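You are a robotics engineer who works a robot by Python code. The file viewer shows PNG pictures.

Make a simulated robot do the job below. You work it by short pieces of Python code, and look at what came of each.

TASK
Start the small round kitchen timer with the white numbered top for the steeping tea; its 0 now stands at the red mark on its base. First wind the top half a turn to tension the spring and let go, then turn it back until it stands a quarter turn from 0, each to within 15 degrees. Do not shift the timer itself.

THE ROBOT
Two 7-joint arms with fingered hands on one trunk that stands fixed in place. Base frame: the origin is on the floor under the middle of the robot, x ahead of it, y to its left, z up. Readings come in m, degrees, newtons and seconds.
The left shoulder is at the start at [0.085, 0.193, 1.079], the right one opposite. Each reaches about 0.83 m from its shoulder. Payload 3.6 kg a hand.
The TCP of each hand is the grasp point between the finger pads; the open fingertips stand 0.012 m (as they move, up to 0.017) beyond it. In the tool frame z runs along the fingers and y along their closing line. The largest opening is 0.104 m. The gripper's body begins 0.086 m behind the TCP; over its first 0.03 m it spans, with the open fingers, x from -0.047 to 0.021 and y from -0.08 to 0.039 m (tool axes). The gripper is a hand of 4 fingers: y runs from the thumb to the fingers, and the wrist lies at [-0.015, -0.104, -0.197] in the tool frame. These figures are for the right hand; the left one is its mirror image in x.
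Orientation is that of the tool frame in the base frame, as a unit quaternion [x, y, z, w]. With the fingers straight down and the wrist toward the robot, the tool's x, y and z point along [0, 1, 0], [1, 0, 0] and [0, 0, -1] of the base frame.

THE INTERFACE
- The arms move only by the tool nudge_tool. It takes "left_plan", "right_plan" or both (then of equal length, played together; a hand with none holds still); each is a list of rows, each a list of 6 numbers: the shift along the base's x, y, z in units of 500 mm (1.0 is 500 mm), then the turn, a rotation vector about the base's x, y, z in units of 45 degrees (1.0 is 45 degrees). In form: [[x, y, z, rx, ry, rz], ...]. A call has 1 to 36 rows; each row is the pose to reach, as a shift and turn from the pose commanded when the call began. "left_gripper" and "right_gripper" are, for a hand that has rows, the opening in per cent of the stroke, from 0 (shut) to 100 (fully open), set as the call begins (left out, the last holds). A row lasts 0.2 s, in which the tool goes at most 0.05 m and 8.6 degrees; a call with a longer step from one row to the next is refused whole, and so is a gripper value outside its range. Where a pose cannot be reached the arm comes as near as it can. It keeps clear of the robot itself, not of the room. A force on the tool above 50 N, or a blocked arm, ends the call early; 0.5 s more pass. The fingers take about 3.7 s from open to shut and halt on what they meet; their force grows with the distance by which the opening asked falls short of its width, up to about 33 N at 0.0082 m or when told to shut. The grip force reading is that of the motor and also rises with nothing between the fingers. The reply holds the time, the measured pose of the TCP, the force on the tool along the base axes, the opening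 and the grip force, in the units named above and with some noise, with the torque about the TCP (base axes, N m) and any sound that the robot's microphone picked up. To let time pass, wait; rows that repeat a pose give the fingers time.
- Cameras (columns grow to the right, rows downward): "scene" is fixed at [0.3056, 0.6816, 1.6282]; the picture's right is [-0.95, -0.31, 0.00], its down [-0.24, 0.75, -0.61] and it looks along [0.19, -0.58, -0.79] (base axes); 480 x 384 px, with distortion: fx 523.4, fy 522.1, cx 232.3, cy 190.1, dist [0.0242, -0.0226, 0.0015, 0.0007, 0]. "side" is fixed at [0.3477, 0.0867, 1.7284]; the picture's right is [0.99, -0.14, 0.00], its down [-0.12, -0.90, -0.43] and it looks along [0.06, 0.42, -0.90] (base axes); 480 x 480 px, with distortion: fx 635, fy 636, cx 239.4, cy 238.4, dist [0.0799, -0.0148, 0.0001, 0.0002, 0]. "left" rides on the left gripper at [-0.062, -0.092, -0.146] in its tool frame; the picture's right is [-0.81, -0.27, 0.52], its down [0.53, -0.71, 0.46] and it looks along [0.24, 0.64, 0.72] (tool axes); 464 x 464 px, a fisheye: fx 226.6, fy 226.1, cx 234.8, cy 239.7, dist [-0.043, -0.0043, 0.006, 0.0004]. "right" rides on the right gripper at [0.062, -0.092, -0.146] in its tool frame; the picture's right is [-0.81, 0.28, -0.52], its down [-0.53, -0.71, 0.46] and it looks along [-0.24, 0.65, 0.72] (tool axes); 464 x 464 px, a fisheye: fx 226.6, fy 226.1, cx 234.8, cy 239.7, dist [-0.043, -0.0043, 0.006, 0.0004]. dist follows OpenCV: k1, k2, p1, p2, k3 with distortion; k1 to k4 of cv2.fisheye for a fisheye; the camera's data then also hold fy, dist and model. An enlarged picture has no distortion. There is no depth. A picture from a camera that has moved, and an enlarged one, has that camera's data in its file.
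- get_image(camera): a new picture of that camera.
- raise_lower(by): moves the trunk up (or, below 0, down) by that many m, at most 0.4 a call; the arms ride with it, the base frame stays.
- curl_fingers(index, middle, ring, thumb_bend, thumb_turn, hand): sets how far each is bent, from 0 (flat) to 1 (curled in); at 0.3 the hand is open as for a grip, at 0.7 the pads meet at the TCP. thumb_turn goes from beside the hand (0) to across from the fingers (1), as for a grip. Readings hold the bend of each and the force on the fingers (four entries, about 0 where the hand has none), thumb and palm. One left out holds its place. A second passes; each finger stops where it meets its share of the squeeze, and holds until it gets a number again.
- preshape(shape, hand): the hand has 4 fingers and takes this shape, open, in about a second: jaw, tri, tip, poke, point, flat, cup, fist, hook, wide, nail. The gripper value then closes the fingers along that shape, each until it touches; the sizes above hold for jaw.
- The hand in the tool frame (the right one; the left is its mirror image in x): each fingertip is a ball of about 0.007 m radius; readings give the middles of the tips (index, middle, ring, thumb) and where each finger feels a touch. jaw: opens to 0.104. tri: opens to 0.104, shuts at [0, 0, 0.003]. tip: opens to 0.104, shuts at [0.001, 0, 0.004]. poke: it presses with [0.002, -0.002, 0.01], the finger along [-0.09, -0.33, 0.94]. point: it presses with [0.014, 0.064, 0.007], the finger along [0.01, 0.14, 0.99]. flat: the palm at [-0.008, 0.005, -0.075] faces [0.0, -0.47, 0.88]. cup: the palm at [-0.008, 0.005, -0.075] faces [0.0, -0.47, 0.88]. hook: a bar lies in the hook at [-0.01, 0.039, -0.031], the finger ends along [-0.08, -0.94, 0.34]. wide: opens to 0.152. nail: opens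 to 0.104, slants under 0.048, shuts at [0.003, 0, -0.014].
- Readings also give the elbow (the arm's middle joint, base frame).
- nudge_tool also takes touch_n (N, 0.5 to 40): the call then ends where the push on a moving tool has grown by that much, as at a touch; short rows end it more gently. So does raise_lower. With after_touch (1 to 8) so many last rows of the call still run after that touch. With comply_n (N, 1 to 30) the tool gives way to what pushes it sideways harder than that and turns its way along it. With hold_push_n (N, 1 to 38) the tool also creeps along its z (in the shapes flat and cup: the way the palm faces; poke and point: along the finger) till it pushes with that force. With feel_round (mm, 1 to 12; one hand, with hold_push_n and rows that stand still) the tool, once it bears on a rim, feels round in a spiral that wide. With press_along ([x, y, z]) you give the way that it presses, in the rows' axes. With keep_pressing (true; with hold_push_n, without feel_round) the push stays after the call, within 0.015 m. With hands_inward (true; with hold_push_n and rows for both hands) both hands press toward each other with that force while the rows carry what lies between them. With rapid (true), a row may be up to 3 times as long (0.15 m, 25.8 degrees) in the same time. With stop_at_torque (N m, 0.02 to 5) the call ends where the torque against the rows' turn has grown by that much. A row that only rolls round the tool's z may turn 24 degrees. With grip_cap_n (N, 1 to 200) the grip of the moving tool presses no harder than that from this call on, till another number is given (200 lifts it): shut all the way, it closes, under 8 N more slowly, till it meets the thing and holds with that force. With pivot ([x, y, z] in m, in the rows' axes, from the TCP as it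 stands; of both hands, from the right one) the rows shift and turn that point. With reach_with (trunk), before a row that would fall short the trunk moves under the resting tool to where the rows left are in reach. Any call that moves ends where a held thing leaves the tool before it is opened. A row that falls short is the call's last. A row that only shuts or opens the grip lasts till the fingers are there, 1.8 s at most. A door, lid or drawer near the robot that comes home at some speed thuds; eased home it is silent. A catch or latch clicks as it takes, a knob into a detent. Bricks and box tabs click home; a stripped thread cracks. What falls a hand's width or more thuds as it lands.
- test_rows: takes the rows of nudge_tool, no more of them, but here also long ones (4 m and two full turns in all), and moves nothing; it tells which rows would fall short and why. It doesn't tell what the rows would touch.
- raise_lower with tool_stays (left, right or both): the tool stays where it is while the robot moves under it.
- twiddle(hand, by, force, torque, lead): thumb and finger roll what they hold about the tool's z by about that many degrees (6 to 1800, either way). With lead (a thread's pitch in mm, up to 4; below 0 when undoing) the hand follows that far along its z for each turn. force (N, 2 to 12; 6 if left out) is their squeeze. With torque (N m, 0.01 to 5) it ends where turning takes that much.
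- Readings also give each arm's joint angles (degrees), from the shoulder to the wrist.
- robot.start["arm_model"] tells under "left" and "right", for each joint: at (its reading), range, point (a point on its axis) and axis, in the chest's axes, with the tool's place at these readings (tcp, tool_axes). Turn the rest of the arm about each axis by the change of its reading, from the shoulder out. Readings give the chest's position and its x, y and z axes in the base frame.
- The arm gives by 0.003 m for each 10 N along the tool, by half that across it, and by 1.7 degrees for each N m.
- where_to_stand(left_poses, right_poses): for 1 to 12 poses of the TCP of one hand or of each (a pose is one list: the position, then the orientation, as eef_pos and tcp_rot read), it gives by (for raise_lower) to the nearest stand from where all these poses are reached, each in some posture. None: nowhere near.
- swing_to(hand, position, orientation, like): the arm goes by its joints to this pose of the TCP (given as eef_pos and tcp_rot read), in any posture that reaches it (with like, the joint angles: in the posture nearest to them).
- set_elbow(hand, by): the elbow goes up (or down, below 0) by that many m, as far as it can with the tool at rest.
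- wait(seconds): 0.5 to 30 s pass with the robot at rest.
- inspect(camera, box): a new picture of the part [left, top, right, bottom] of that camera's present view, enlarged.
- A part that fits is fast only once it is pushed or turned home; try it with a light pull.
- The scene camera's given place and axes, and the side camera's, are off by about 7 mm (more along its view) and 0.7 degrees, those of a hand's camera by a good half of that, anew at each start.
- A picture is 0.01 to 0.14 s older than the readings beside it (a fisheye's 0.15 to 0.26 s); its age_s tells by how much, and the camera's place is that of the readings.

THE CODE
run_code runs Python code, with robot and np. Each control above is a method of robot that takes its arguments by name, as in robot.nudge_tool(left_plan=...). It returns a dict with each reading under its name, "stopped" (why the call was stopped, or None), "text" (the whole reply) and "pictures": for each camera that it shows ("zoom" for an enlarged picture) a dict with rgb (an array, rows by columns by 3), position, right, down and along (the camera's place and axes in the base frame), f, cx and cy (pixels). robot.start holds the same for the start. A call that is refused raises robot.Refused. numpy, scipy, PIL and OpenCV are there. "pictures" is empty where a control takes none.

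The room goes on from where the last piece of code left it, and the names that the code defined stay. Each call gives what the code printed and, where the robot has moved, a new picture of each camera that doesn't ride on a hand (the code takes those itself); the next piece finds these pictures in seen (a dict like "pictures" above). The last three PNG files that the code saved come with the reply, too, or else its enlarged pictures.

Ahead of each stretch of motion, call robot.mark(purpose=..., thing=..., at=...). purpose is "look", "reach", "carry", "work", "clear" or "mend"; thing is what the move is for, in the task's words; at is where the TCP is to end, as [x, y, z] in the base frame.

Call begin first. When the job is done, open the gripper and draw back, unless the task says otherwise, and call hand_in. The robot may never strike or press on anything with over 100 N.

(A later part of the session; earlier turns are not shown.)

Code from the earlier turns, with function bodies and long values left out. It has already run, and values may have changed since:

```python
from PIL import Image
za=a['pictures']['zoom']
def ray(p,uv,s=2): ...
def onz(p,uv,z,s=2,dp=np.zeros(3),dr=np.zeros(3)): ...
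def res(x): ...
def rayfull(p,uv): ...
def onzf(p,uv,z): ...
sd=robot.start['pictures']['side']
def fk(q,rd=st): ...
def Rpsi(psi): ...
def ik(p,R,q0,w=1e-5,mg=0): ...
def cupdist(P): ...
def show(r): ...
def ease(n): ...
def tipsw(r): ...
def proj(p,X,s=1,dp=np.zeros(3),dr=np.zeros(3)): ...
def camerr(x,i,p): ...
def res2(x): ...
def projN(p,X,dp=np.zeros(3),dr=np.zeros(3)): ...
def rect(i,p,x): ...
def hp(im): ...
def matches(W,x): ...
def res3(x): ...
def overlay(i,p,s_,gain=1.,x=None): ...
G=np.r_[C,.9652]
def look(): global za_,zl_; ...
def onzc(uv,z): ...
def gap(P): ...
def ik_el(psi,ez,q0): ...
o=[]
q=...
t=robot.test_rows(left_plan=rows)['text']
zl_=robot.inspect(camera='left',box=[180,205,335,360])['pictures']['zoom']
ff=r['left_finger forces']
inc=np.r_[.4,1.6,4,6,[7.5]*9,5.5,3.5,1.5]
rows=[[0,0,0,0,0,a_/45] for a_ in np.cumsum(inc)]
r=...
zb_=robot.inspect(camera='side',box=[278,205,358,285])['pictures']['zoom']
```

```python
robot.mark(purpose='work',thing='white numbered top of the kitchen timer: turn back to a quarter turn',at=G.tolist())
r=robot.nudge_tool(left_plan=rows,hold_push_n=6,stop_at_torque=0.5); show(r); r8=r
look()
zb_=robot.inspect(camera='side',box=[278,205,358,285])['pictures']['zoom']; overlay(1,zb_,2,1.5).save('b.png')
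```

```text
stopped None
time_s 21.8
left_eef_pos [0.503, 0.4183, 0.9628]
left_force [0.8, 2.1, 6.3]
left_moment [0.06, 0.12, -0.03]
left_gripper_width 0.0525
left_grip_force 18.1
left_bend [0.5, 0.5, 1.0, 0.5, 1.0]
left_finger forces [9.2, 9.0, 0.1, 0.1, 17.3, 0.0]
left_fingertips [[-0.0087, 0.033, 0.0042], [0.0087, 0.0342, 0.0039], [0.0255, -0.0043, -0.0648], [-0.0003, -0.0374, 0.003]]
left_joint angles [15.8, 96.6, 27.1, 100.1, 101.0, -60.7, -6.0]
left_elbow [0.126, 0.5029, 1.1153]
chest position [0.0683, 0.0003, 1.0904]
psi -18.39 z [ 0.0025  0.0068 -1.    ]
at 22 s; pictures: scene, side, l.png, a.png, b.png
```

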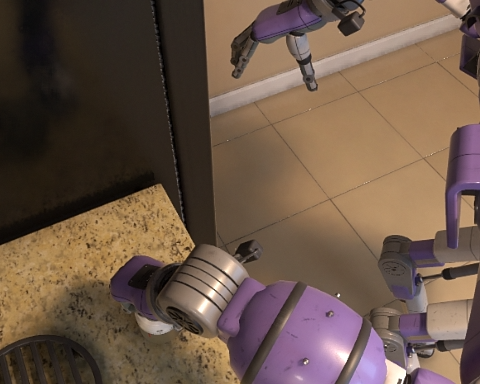

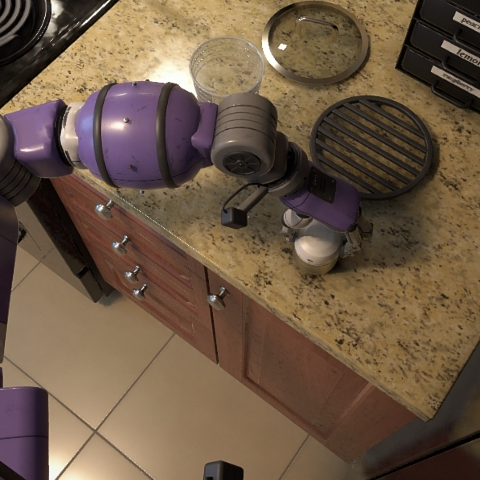

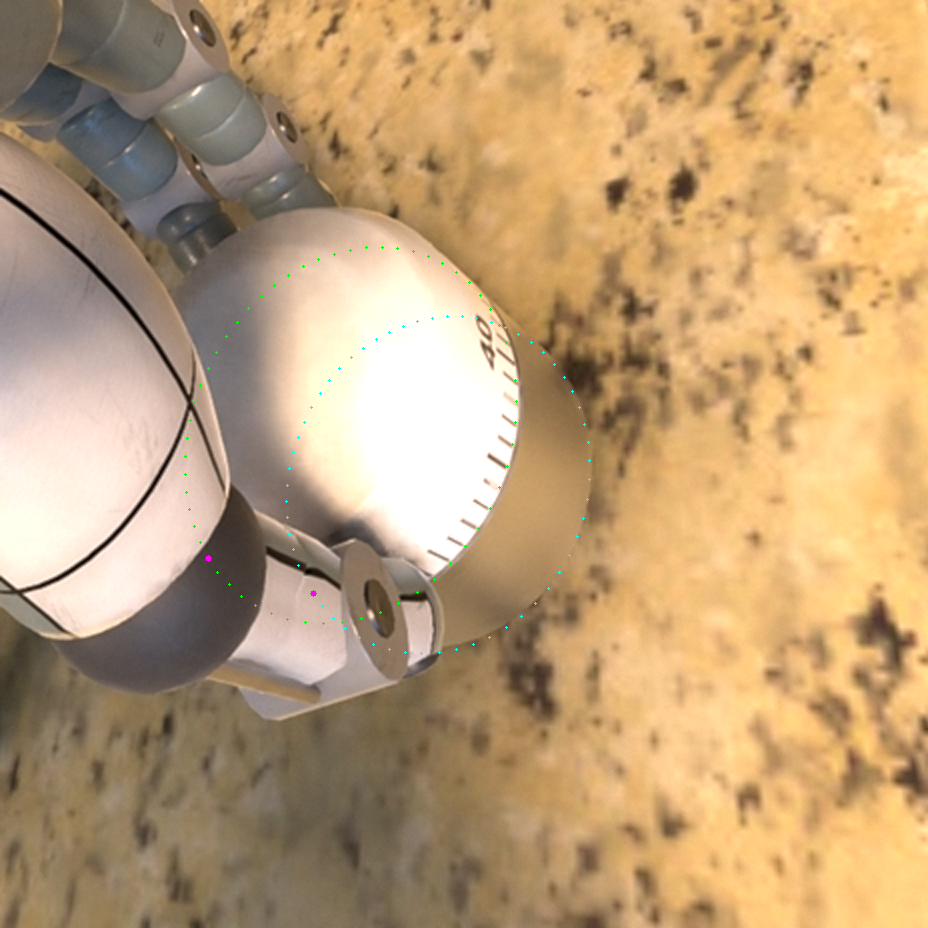

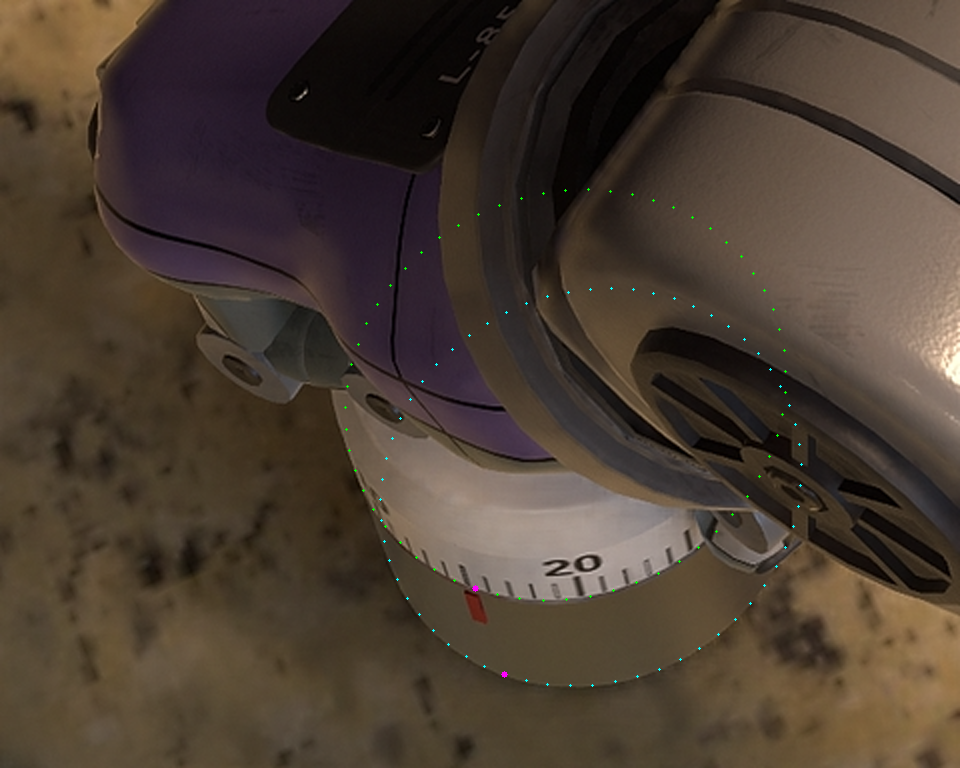

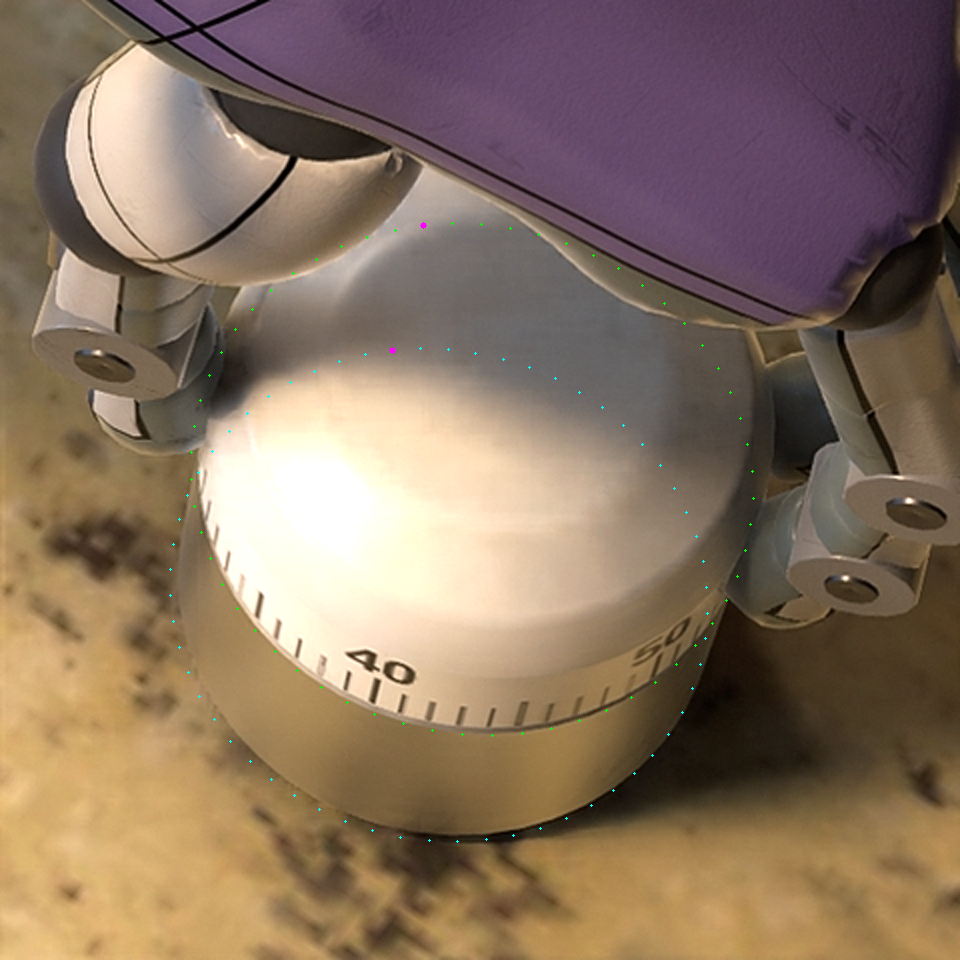

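```python
end=np.array([-.08,-.025,.125])
rows=[[0,0,.001/.5,0,0,0],[0,0,.002/.5,0,0,0],[0,0,.003/.5,0,0,0]]
P0,P1,P2,P3=np.array([0,0,.003]),np.array([0,0,.07]),np.array([-.005,0,.115]),end
for u in ease(10):
    p=(1-u)**3*P0+3*u*(1-u)**2*P1+3*u*u*(1-u)*P2+u**3*P3; rows.append([*(p/.5),0,0,0])
t=robot.test_rows(left_plan=rows)['text']; print(t)
if t.startswith('every'):
    robot.mark(purpose='clear',thing='kitchen timer',at=(np.array(r['left_eef_pos'])+end).tolist())
    r=robot.nudge_tool(left_plan=rows,left_gripper=100); show(r); print([ln for ln in r['text'].split('\n') if 'sound' in ln])
za_=robot.inspect(camera='scene',box=[118,272,198,352])['pictures']['zoom']
Image.fromarray(np.hstack([za['rgb'],za_['rgb']])).resize((1920,768),Image.BICUBIC).save('a.png')
s2=robot.get_image(camera='side')['pictures']['side']
Image.fromarray(np.hstack([sd['rgb'],s2['rgb']])).resize((1920,960),Image.BICUBIC).save('b.png')
```

```text
every row is in reach
left fingertips at the last pose, as now bent (base frame): [[0.452, 0.374, 1.079], [0.457, 0.391, 1.079], [0.427, 0.419, 1.148], [0.388, 0.405, 1.08]]
stopped None
time_s 24.7
left_eef_pos [0.4226, 0.3919, 1.0824]
left_force [0.8, -0.1, -0.6]
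left_moment [-0.01, 0.0, 0.0]
left_gripper_width 0.0955
left_grip_force 0.1
left_bend [0.31, 0.3, 0.95, 0.35, 0.97]
left_finger forces [0.0, 0.1, 0.1, 0.0, 0.1, 0.0]
left_fingertips [[-0.009, 0.0581, 0.0029], [0.0081, 0.059, 0.0043], [0.0252, -0.0065, -0.0561], [-0.0001, -0.0596, 0.001]]
left_joint angles [36.9, 91.4, 35.7, 108.1, 102.2, -89.1, 4.2]
left_elbow [0.1099, 0.5027, 1.1031]
chest position [0.0686, 0.0004, 1.0904]
psi -18.23 z [ 0.0049  0.0035 -1.    ]
[]
at 26 s; pictures: scene, side, a.png, b.png
```

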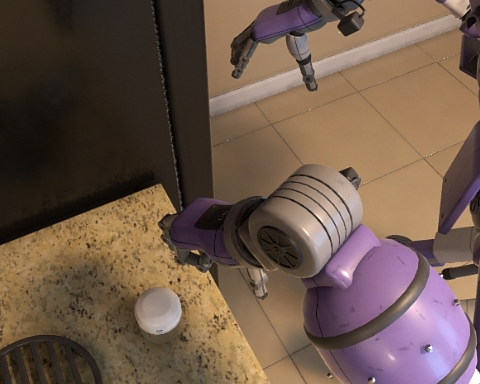

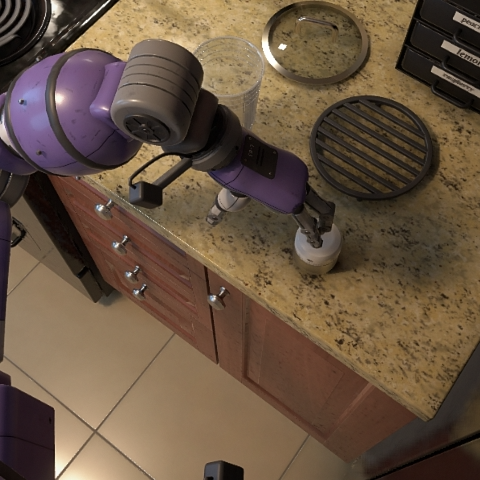

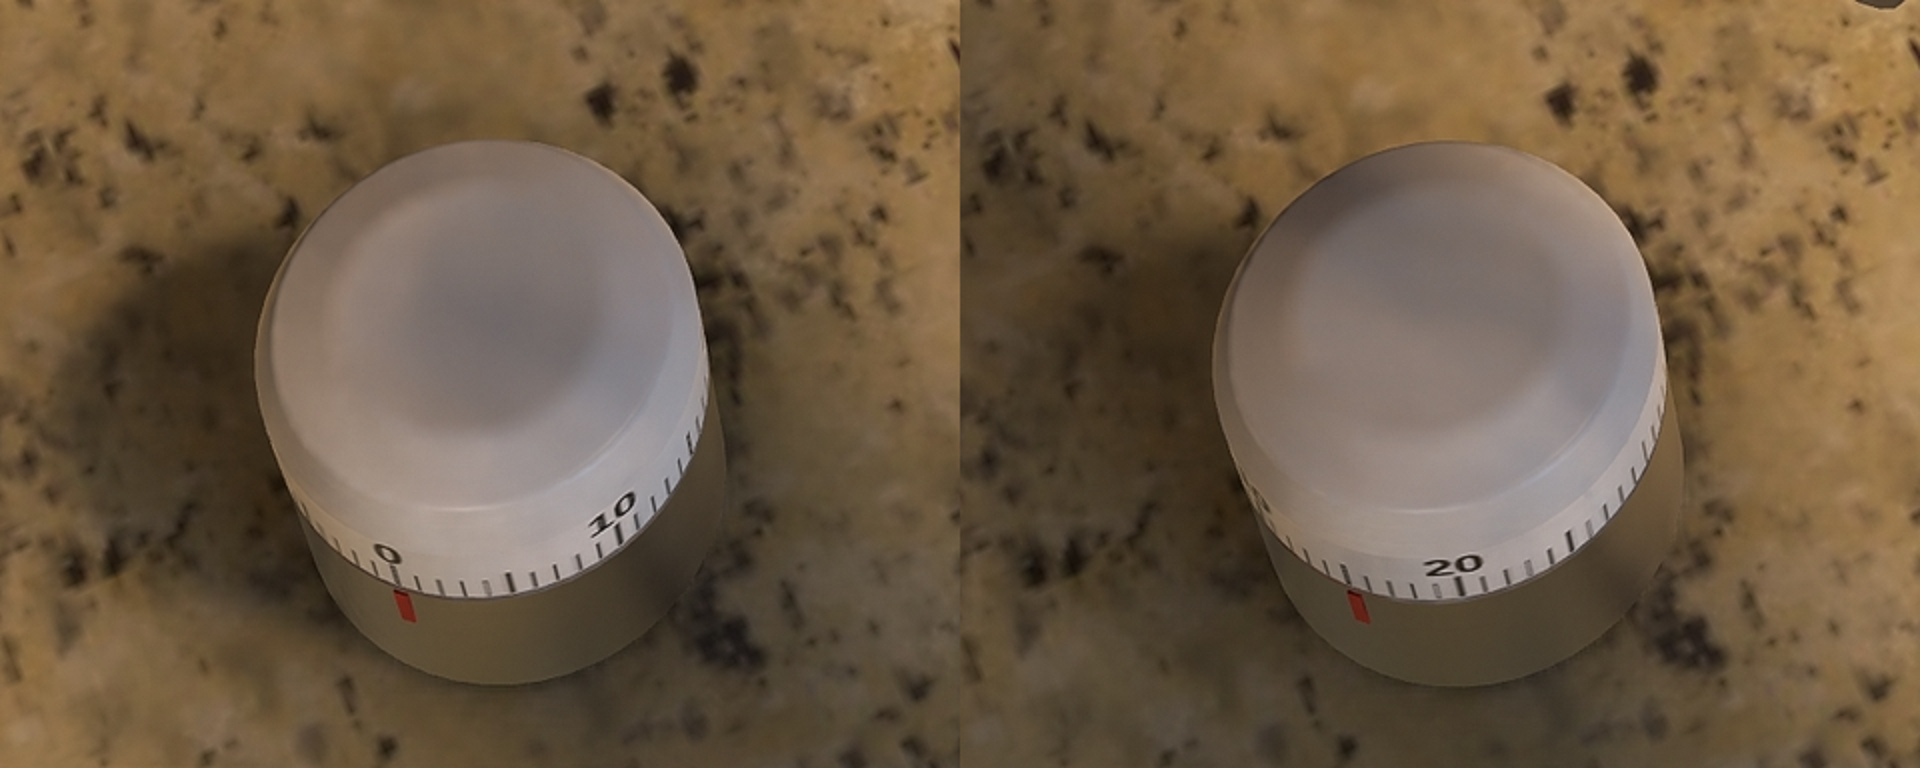

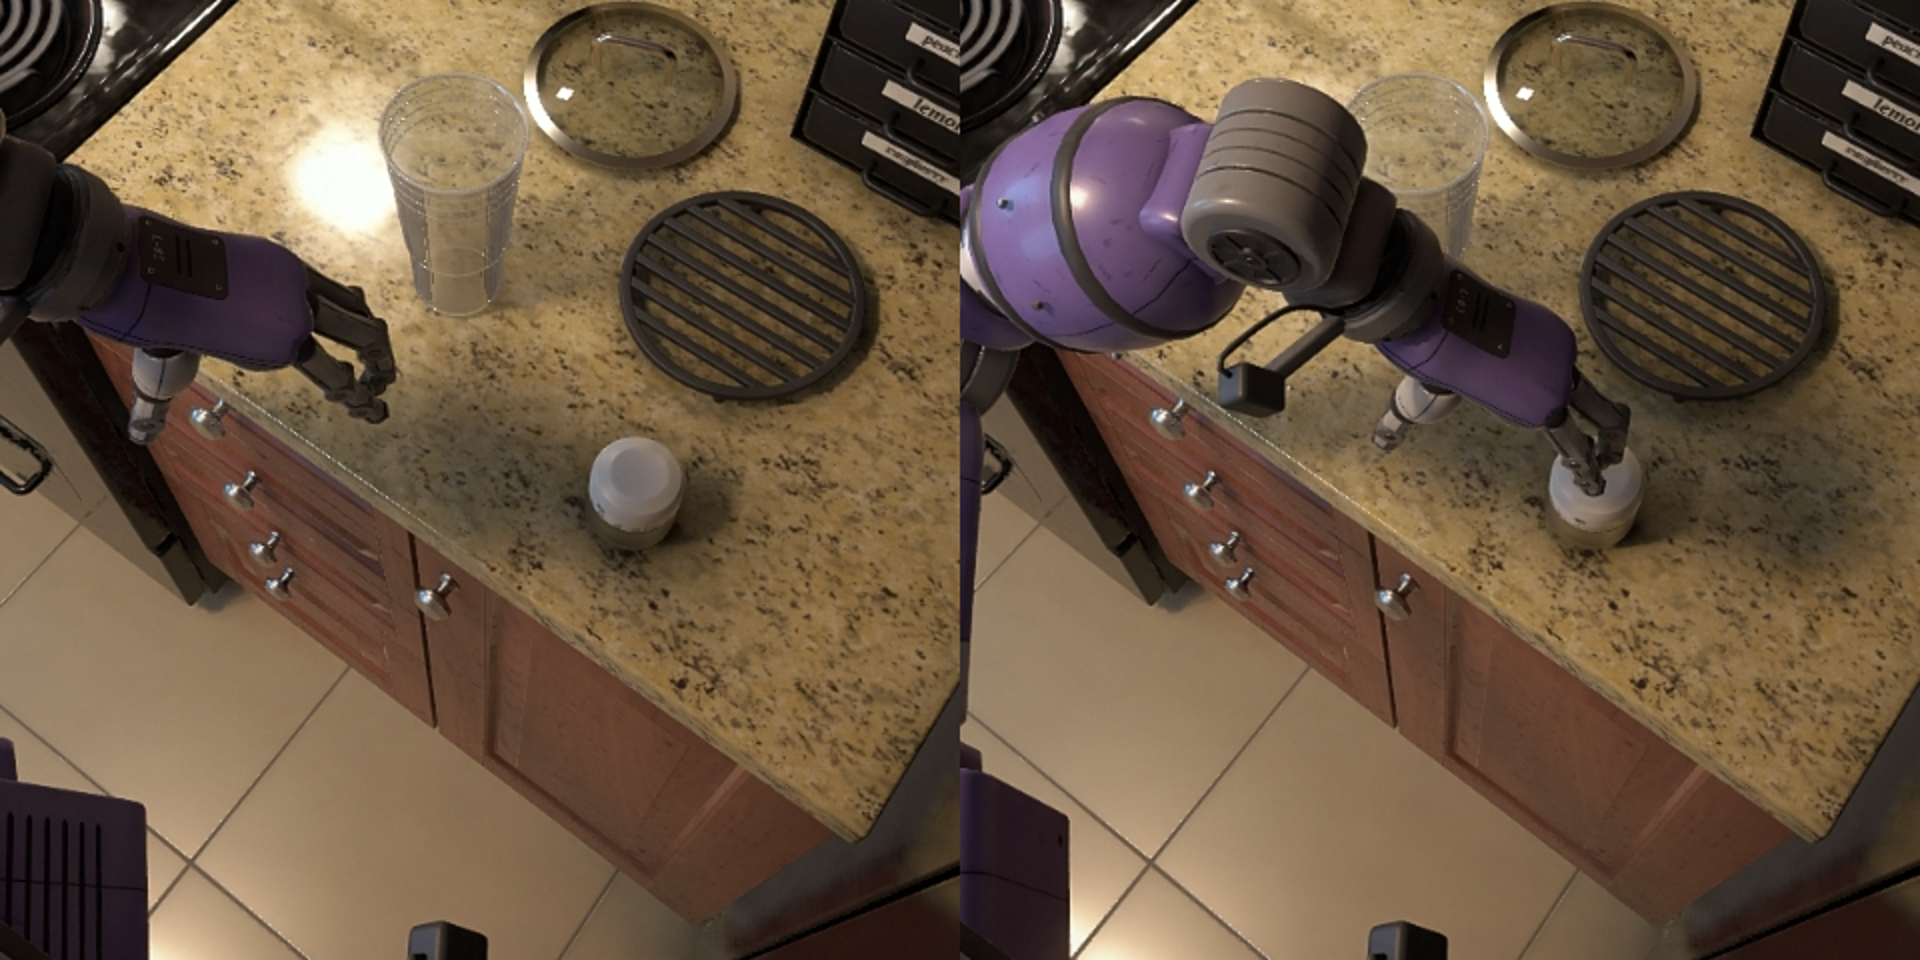

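Request:
hand_in()

```text
Handed in.
```

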